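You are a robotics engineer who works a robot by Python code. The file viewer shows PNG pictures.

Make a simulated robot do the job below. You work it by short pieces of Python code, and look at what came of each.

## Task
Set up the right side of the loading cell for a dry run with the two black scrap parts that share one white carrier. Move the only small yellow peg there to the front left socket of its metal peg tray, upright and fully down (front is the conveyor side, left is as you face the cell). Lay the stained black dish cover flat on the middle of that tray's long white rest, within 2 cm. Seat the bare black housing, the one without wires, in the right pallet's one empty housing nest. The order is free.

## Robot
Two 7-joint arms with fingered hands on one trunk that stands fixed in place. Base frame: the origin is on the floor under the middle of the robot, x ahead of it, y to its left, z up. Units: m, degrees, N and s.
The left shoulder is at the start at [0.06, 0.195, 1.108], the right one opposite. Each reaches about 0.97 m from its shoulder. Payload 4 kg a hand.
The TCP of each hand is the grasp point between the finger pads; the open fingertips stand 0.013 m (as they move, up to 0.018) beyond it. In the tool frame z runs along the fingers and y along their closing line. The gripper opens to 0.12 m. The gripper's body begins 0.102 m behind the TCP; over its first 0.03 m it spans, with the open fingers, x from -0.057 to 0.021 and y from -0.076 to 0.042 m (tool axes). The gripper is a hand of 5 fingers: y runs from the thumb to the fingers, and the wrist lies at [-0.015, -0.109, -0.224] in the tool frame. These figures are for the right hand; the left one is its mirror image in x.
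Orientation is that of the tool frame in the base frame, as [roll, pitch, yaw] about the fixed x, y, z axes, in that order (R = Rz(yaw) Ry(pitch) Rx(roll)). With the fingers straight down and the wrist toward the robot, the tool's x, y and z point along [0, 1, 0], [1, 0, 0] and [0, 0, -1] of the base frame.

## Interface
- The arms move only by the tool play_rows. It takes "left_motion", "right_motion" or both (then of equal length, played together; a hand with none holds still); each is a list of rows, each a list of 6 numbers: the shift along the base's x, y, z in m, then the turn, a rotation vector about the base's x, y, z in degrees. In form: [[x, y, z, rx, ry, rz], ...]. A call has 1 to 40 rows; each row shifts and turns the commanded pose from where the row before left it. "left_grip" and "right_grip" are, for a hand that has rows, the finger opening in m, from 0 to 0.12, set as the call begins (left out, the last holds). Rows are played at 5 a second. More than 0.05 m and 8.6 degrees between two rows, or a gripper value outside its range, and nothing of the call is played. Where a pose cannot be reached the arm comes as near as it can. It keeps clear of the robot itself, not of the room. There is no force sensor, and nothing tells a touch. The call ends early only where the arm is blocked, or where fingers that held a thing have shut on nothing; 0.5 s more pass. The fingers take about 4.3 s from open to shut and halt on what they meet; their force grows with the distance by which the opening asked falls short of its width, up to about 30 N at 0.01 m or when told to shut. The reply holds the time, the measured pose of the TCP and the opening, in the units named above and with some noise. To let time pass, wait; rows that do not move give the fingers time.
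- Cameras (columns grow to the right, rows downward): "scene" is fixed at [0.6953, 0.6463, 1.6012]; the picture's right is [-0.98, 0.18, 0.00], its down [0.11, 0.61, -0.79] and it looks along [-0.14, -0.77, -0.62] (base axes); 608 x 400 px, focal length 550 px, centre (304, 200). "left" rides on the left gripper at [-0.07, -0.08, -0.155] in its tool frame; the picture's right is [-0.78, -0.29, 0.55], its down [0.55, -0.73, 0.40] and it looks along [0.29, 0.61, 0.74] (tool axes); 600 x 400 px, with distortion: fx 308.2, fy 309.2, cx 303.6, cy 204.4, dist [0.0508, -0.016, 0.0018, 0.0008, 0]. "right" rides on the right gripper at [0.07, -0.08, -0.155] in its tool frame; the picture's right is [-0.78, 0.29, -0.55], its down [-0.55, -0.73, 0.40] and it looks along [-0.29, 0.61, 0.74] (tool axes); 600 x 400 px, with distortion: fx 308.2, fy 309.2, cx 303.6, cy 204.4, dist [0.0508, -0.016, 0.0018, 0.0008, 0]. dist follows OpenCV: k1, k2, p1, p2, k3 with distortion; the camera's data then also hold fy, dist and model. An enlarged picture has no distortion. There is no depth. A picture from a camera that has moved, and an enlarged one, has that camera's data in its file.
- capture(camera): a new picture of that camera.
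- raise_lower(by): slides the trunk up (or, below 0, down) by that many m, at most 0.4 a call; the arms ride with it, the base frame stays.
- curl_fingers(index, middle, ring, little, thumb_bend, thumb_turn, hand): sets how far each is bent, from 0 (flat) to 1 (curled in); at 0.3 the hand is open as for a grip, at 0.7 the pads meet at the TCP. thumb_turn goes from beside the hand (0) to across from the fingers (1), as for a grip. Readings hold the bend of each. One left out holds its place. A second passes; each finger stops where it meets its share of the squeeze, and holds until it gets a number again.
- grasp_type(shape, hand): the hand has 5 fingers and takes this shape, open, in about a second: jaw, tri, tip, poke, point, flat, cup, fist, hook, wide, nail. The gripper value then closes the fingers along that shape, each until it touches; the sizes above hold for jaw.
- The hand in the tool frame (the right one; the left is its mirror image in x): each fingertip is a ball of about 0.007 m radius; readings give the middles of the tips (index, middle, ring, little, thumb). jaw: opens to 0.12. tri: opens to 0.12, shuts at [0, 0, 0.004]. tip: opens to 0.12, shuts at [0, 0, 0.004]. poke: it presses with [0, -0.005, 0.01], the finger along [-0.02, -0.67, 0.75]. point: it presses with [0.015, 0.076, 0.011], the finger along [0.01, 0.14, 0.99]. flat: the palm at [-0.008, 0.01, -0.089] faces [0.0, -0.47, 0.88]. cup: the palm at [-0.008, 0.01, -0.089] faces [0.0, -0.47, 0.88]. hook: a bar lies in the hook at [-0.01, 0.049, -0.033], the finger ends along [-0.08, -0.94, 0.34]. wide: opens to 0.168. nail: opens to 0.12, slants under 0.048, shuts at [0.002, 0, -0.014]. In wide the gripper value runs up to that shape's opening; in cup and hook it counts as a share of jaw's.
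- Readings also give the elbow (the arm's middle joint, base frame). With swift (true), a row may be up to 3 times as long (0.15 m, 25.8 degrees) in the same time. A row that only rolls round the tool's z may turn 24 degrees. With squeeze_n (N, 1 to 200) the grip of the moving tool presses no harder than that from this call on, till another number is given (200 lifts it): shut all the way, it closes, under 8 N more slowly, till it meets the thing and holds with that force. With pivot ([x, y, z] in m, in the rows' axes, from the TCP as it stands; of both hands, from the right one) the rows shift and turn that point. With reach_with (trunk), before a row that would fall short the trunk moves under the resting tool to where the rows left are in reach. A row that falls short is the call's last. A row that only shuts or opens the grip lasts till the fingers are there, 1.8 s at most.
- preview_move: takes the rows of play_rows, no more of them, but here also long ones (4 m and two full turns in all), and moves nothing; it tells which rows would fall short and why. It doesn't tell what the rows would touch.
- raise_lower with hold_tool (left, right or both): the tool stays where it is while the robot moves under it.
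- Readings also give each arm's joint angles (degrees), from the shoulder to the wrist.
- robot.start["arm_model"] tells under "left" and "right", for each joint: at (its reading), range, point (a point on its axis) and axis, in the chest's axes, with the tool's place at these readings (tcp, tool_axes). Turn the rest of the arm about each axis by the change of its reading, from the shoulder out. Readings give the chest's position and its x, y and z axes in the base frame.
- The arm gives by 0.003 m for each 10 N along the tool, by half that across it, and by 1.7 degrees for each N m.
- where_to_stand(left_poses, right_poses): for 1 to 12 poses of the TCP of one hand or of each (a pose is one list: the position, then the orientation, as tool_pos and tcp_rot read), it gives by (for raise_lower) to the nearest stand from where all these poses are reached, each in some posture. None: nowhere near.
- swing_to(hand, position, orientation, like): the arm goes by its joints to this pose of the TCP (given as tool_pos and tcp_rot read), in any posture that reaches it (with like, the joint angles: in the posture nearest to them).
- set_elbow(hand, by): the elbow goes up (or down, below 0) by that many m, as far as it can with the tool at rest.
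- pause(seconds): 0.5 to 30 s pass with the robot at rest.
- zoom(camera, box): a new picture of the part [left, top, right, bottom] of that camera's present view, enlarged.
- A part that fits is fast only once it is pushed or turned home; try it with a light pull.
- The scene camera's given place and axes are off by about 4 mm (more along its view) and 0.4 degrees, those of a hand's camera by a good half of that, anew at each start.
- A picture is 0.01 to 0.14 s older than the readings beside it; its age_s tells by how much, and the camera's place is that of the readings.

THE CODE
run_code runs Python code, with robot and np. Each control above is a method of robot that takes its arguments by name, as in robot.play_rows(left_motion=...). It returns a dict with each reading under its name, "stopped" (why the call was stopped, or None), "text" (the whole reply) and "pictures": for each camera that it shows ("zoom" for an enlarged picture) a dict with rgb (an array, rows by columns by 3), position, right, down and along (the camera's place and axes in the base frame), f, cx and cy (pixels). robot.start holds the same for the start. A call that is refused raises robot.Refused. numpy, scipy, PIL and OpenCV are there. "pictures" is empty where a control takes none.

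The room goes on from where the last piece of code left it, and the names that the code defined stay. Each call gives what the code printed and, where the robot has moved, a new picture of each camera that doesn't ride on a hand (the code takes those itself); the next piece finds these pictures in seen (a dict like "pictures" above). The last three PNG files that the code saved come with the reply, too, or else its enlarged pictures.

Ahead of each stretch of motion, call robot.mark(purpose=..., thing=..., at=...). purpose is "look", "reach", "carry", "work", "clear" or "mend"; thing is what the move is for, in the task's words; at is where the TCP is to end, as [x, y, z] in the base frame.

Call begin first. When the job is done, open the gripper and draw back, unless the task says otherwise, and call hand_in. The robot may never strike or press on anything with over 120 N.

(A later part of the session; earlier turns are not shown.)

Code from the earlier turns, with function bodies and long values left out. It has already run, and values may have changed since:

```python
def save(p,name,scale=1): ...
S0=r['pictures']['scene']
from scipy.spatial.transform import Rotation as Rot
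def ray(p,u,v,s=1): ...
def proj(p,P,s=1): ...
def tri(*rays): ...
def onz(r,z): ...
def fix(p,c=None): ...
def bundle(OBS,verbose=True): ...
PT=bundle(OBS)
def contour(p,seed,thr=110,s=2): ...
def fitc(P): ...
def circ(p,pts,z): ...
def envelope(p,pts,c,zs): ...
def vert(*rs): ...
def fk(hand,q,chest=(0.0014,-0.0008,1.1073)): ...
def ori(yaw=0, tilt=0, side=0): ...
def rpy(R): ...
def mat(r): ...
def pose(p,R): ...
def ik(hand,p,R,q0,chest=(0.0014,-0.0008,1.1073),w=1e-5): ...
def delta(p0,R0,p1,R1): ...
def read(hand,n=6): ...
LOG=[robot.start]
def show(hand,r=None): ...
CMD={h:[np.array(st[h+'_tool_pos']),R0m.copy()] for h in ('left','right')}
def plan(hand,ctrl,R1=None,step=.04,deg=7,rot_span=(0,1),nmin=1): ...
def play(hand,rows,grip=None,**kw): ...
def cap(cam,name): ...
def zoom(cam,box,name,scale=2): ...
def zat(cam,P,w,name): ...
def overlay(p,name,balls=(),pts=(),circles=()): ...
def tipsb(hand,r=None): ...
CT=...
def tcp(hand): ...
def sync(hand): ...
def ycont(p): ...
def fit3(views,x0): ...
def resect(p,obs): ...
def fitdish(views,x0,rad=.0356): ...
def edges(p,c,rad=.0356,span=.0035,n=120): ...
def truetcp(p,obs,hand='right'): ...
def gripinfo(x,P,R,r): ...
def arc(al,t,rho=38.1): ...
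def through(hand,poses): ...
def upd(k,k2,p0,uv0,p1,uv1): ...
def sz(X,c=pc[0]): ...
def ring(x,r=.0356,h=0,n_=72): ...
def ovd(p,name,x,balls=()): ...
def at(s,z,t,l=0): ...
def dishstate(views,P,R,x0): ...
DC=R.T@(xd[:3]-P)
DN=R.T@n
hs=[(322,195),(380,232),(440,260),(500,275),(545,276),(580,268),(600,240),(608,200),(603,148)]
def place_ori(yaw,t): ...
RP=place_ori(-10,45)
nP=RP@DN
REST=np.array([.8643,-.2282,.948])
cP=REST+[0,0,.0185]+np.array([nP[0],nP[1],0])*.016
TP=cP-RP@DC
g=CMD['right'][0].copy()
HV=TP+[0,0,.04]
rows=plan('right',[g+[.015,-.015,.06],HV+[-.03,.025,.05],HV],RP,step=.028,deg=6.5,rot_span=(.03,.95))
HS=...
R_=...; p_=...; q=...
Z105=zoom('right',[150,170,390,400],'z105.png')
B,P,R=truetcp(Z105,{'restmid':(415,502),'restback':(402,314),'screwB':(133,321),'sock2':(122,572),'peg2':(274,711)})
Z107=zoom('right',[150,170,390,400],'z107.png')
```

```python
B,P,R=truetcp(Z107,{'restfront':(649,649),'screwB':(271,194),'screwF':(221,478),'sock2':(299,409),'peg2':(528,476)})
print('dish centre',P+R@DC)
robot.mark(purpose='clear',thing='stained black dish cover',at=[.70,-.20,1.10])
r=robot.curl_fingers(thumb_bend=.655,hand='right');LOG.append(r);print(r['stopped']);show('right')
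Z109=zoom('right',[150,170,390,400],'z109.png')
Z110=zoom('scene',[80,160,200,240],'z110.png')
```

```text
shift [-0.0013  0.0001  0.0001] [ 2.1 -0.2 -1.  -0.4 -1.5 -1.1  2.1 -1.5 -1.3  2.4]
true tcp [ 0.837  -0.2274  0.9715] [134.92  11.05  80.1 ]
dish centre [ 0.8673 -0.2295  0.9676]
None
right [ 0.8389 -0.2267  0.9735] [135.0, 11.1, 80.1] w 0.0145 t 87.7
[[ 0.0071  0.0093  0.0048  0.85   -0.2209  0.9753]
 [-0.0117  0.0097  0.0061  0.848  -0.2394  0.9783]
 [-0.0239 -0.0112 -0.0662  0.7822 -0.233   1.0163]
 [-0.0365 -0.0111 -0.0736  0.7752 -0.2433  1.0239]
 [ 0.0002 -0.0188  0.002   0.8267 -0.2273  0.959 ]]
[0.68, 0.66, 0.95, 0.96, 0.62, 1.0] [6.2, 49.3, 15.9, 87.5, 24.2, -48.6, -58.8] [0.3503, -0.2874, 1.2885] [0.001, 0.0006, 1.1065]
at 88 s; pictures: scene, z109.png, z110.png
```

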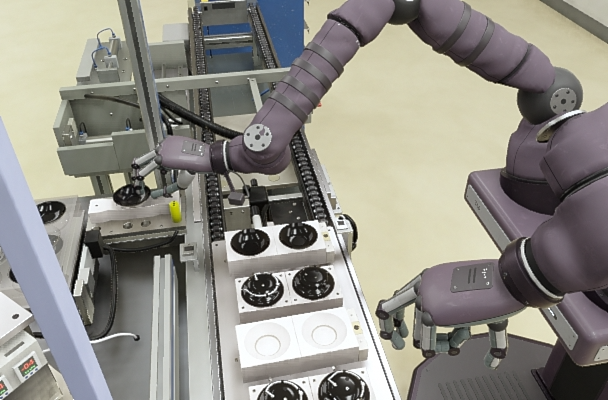

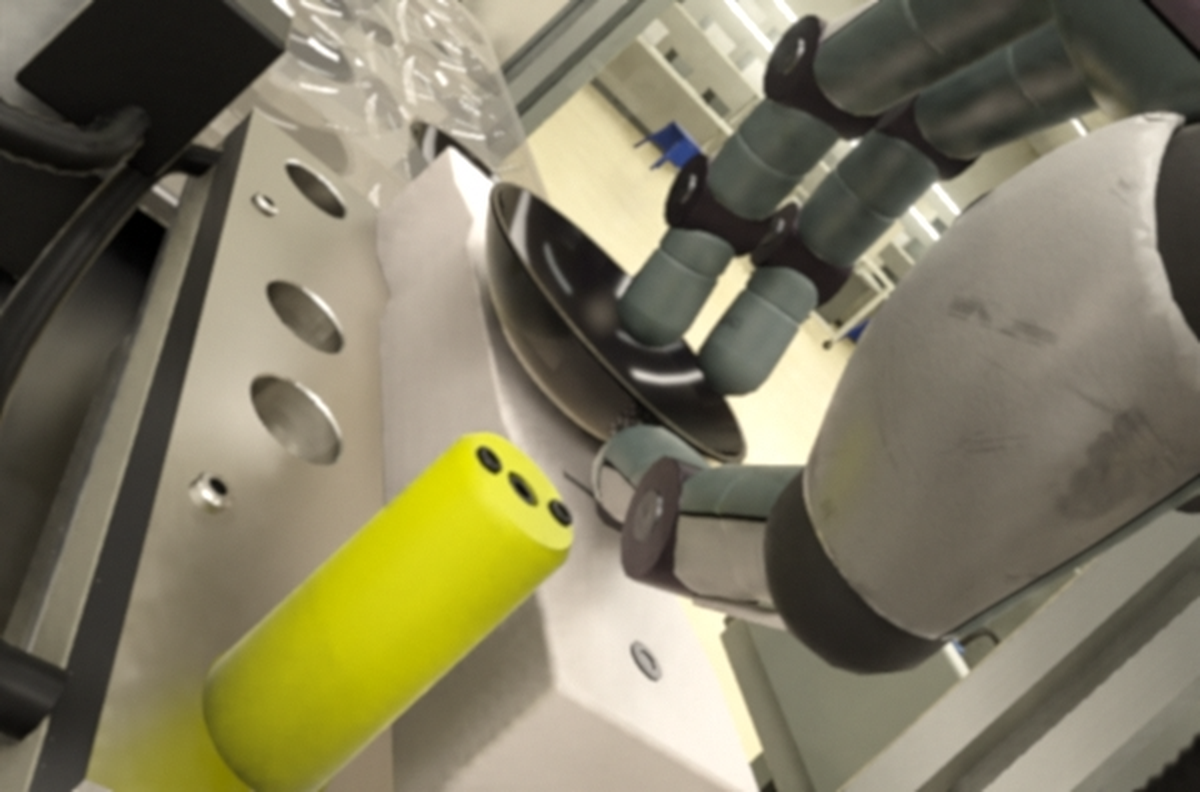

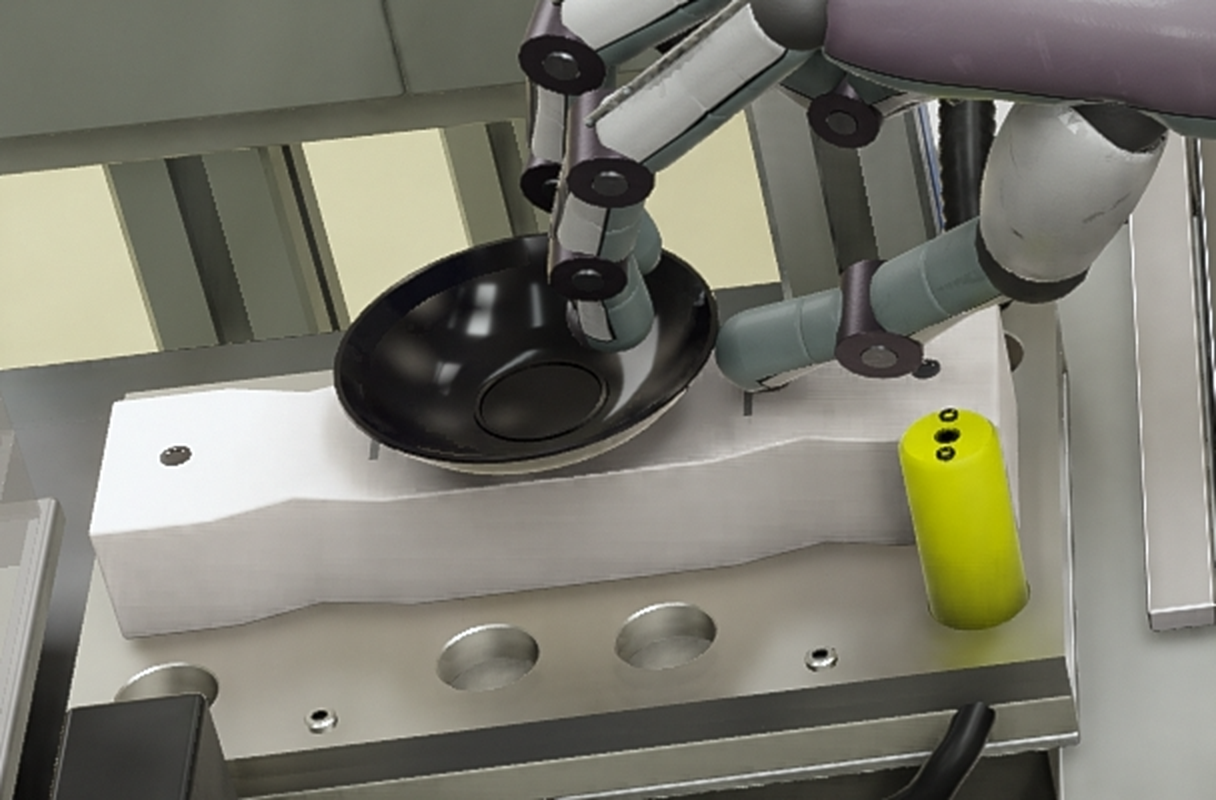

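```python
g=CMD['right'][0].copy()
play('right',plan('right',[g+[-.012,0,.004],g+[-.022,0,.04]],step=.014))
g=CMD['right'][0].copy();W=[.70,-.20,1.10]
rows=plan('right',[g+[-.015,0,.07],W],ori(-5,22),step=.035)
pv=robot.preview_move(right_motion=rows.tolist())['text'];print(pv)
if pv.startswith('every'): play('right',rows,grip=.09)
show('right')
Z111=zoom('scene',[80,170,200,250],'z111.png')
Z112=zat('right',[.845,-.215,.95],150,'z112.png')
Z113=zoom('scene',[215,215,385,385],'z113.png')
```

```text
rows 5 stopped None cmd [ 0.8158 -0.2267  1.011 ] at [0.8153, -0.2258, 1.0105] [135.0, 11.0, 80.3] 0.0108
every row is in reach
right fingertips at the last pose, as now bent (base frame): [[0.711, -0.194, 1.099], [0.711, -0.213, 1.097], [0.664, -0.222, 1.157], [0.66, -0.234, 1.163], [0.687, -0.198, 1.09]]
rows 7 stopped None cmd [ 0.7 -0.2  1.1] at [0.7019, -0.1977, 1.1006] [157.9, -0.1, 85.2] 0.0884
right [ 0.7019 -0.1977  1.1006] [157.9, -0.1, 85.2] w 0.0884 t 91.0
[[ 0.0076  0.0519  0.0051  0.7524 -0.1943  1.1154]
 [-0.0091  0.0519  0.0044  0.7507 -0.211   1.116 ]
 [-0.0239 -0.0112 -0.0662  0.6647 -0.2187  1.1577]
 [-0.0365 -0.0111 -0.0736  0.661  -0.231   1.1646]
 [-0.0001 -0.0535  0.0044  0.6541 -0.1937  1.0764]]
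[0.4, 0.4, 0.95, 0.96, 0.41, 0.99] [5.8, 18.6, 13.4, 96.3, 98.1, -22.4, -114.3] [0.2089, -0.3114, 1.4066] [0.0007, 0.0004, 1.1068]
at 91 s; pictures: scene, z111.png, z112.png, z113.png
```

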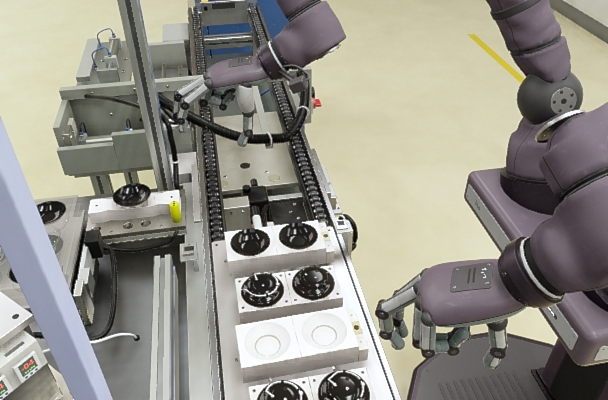

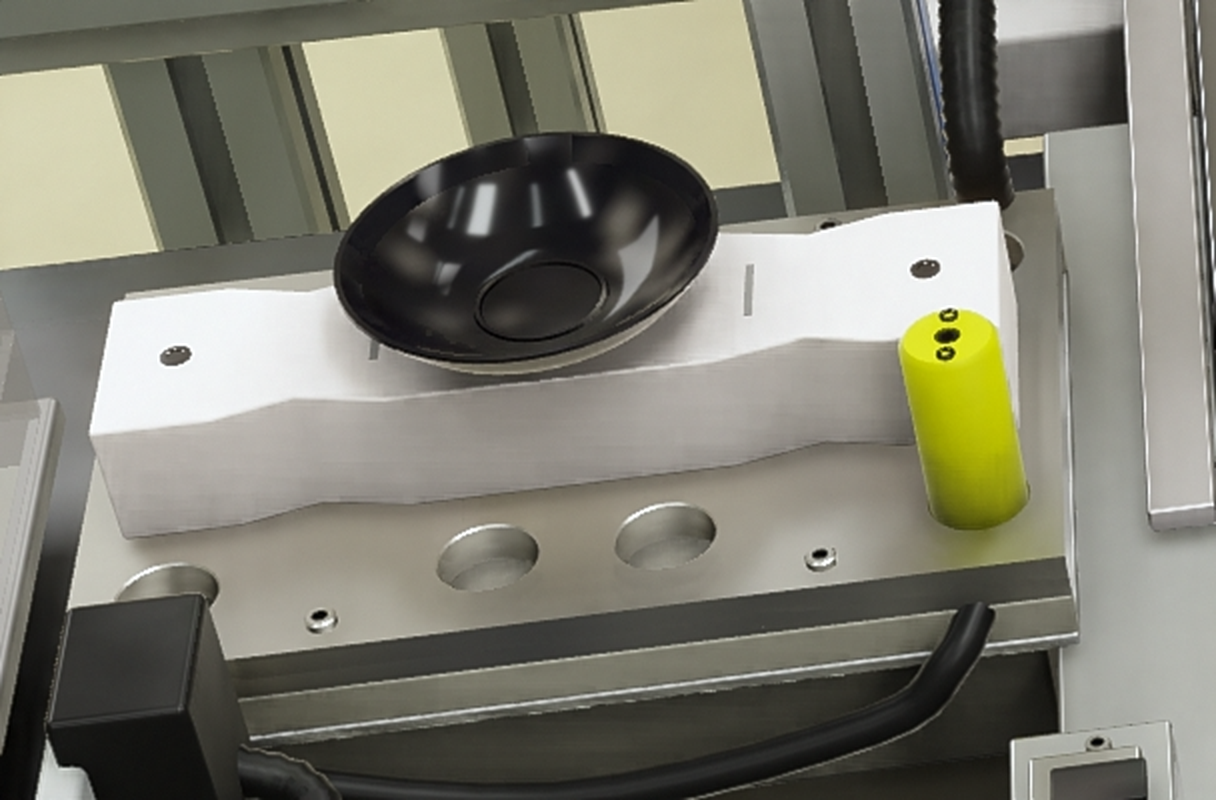

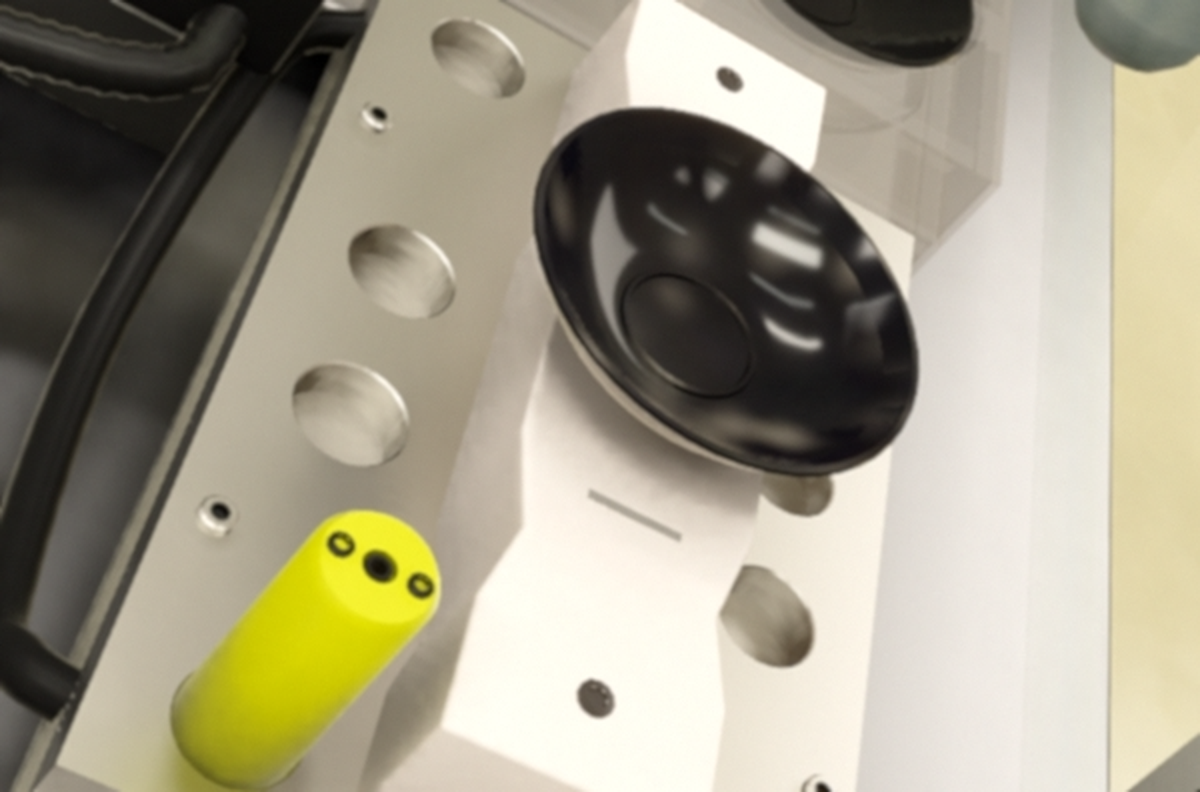

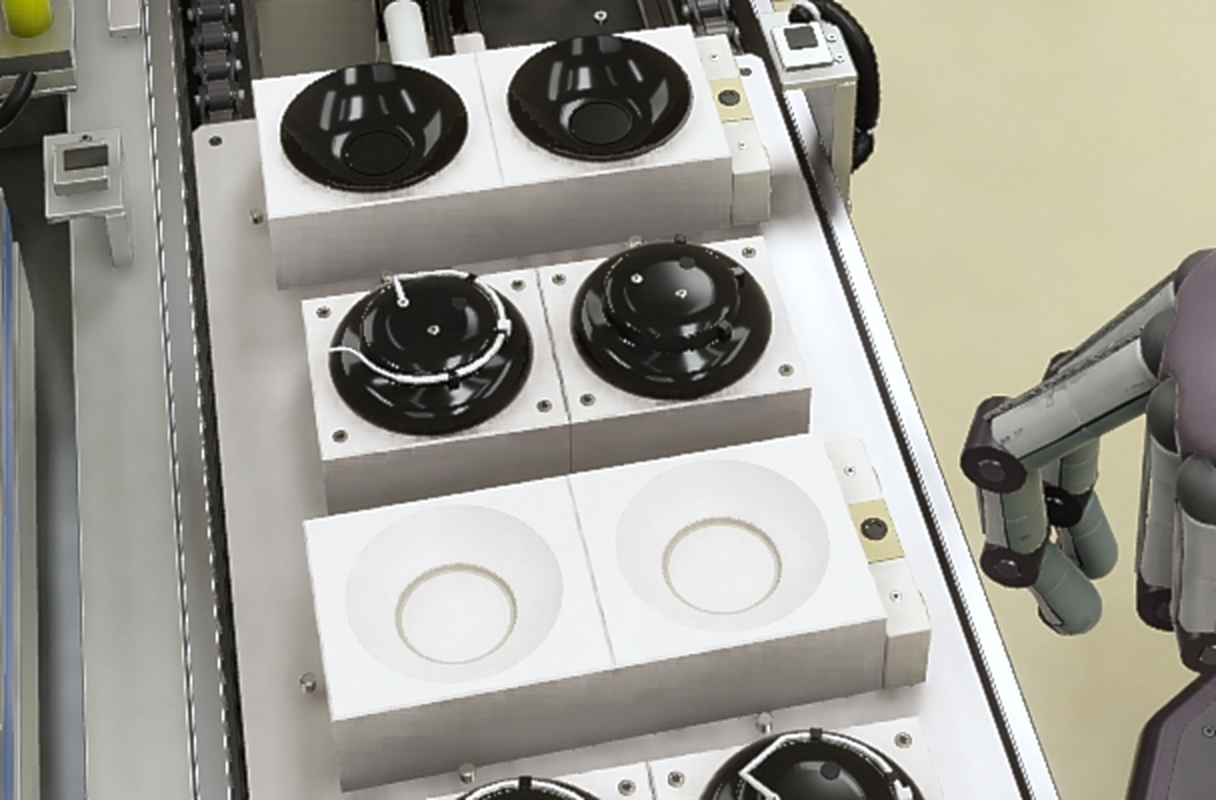

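```python
B=resect(Z112,{'restfront':(595,698),'restback':(729,78),'screwB':(379,115),'screwF':(220,511),'sock2':(351,413)})
pb=[(535,210),(555,148),(600,116),(655,106),(740,130),(820,185),(890,275),(918,370),(900,430),(860,465),(800,476),(700,445),(620,382),(560,300)]
ps=[(334,272),(355,215),(420,165),(500,138),(570,132),(650,148),(705,185),(719,220),(700,272),(650,315),(570,350),(480,362),(400,347),(350,312)]
xd=fitdish([(B,pb),(Z111,ps)],[.865,-.228,.964]);print('dish off middle',xd[:2]-PT['restmid'][:2])
print('dish floor',tri(ray(fix(B),686,335,2),ray(fix(Z111),541,301,2)))
print('peg top',tri(ray(fix(B),380,567,2),ray(fix(Z111),947,336,2)),'was',PT['pegtop'])
Z114=zoom('scene',[225,250,360,330],'z114.png')
Z115=zat('left',[.59,.06,.94],150,'z115.png')
```

```text
shift [-0.     -0.0025  0.0006] [ 0.6 -1.2  0.9  0.7 -0.3  0.5 -0.5  1.5  0.7 -0.8]
centre [ 0.8666 -0.23    0.9643] slope deg (x,y) [ 1.34 -0.53] med 0.189
dish off middle [ 0.0022 -0.0019]
dish floor (array([ 0.8664, -0.2298,  0.9502]), array([0.0003, 0.0003]))
peg top (array([ 0.7882, -0.1899,  0.9613]), array([0., 0.])) was [ 0.88   -0.1897  0.9614]
at 91 s; pictures: z114.png, z115.png
```

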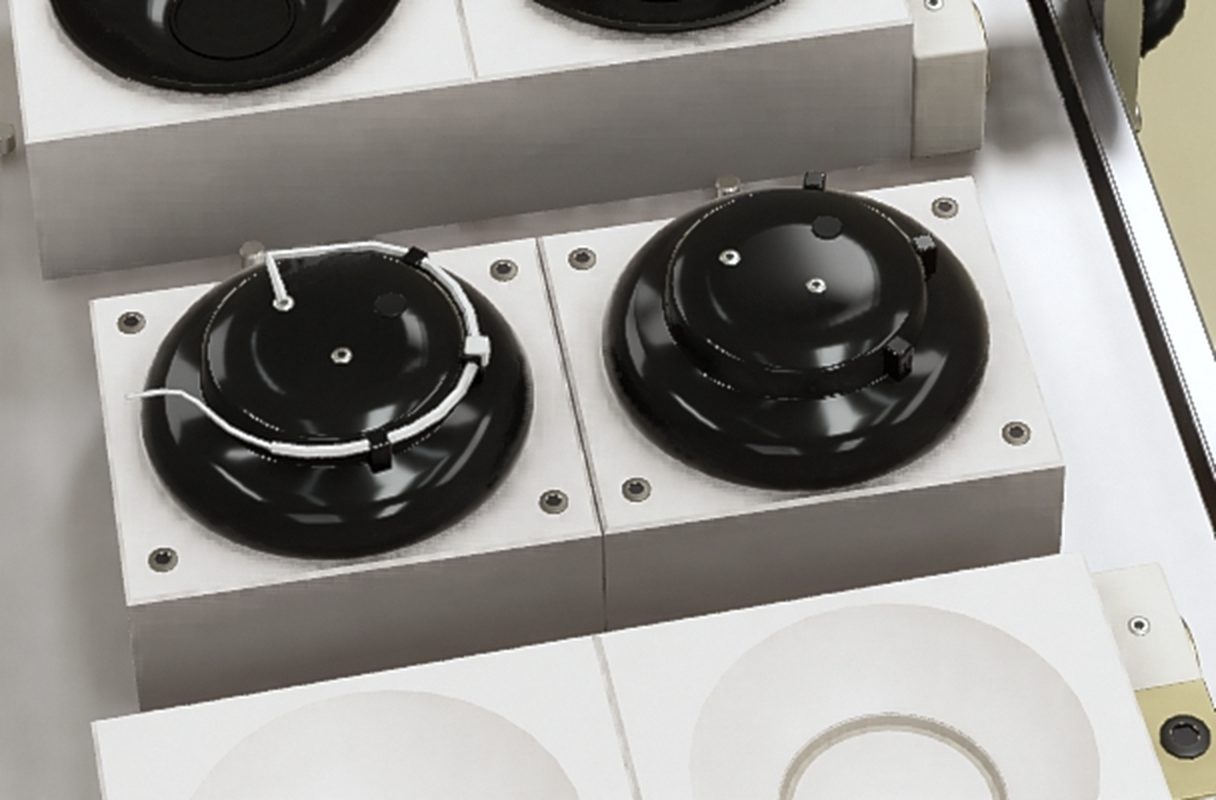

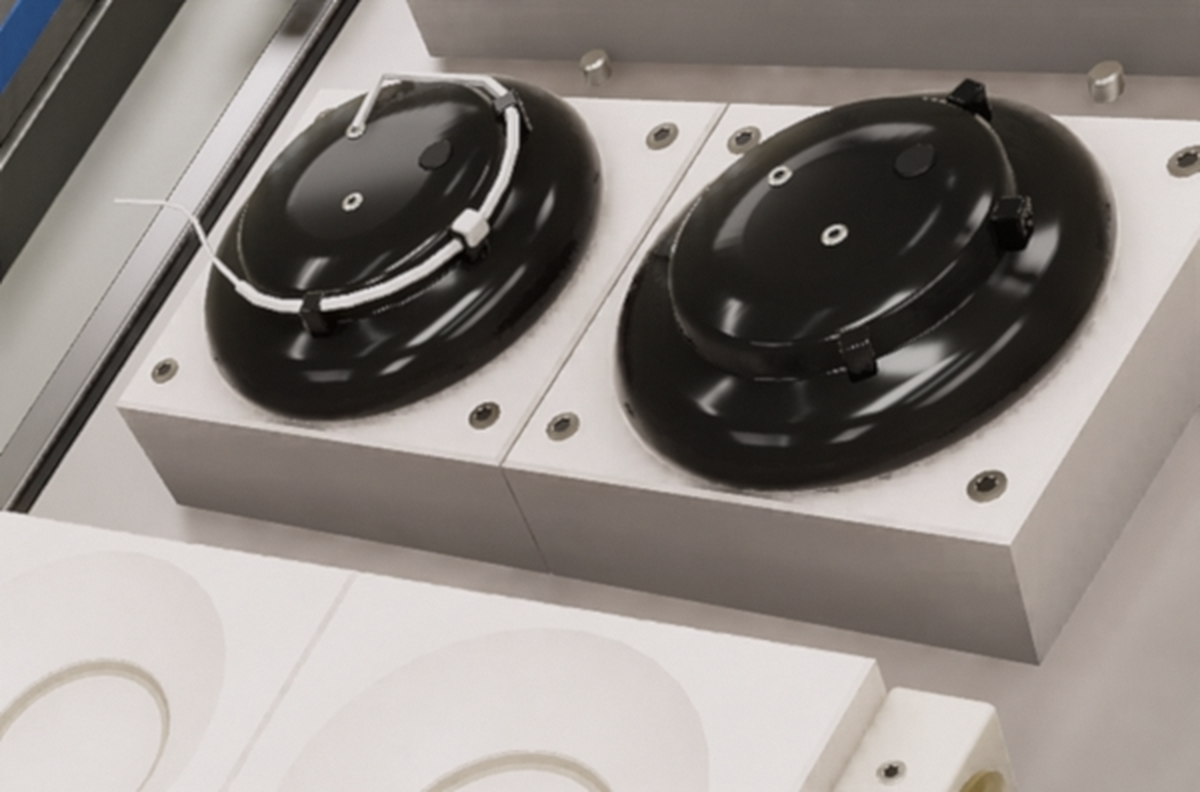

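Request:
hand_in()

```text
Handed in.
```

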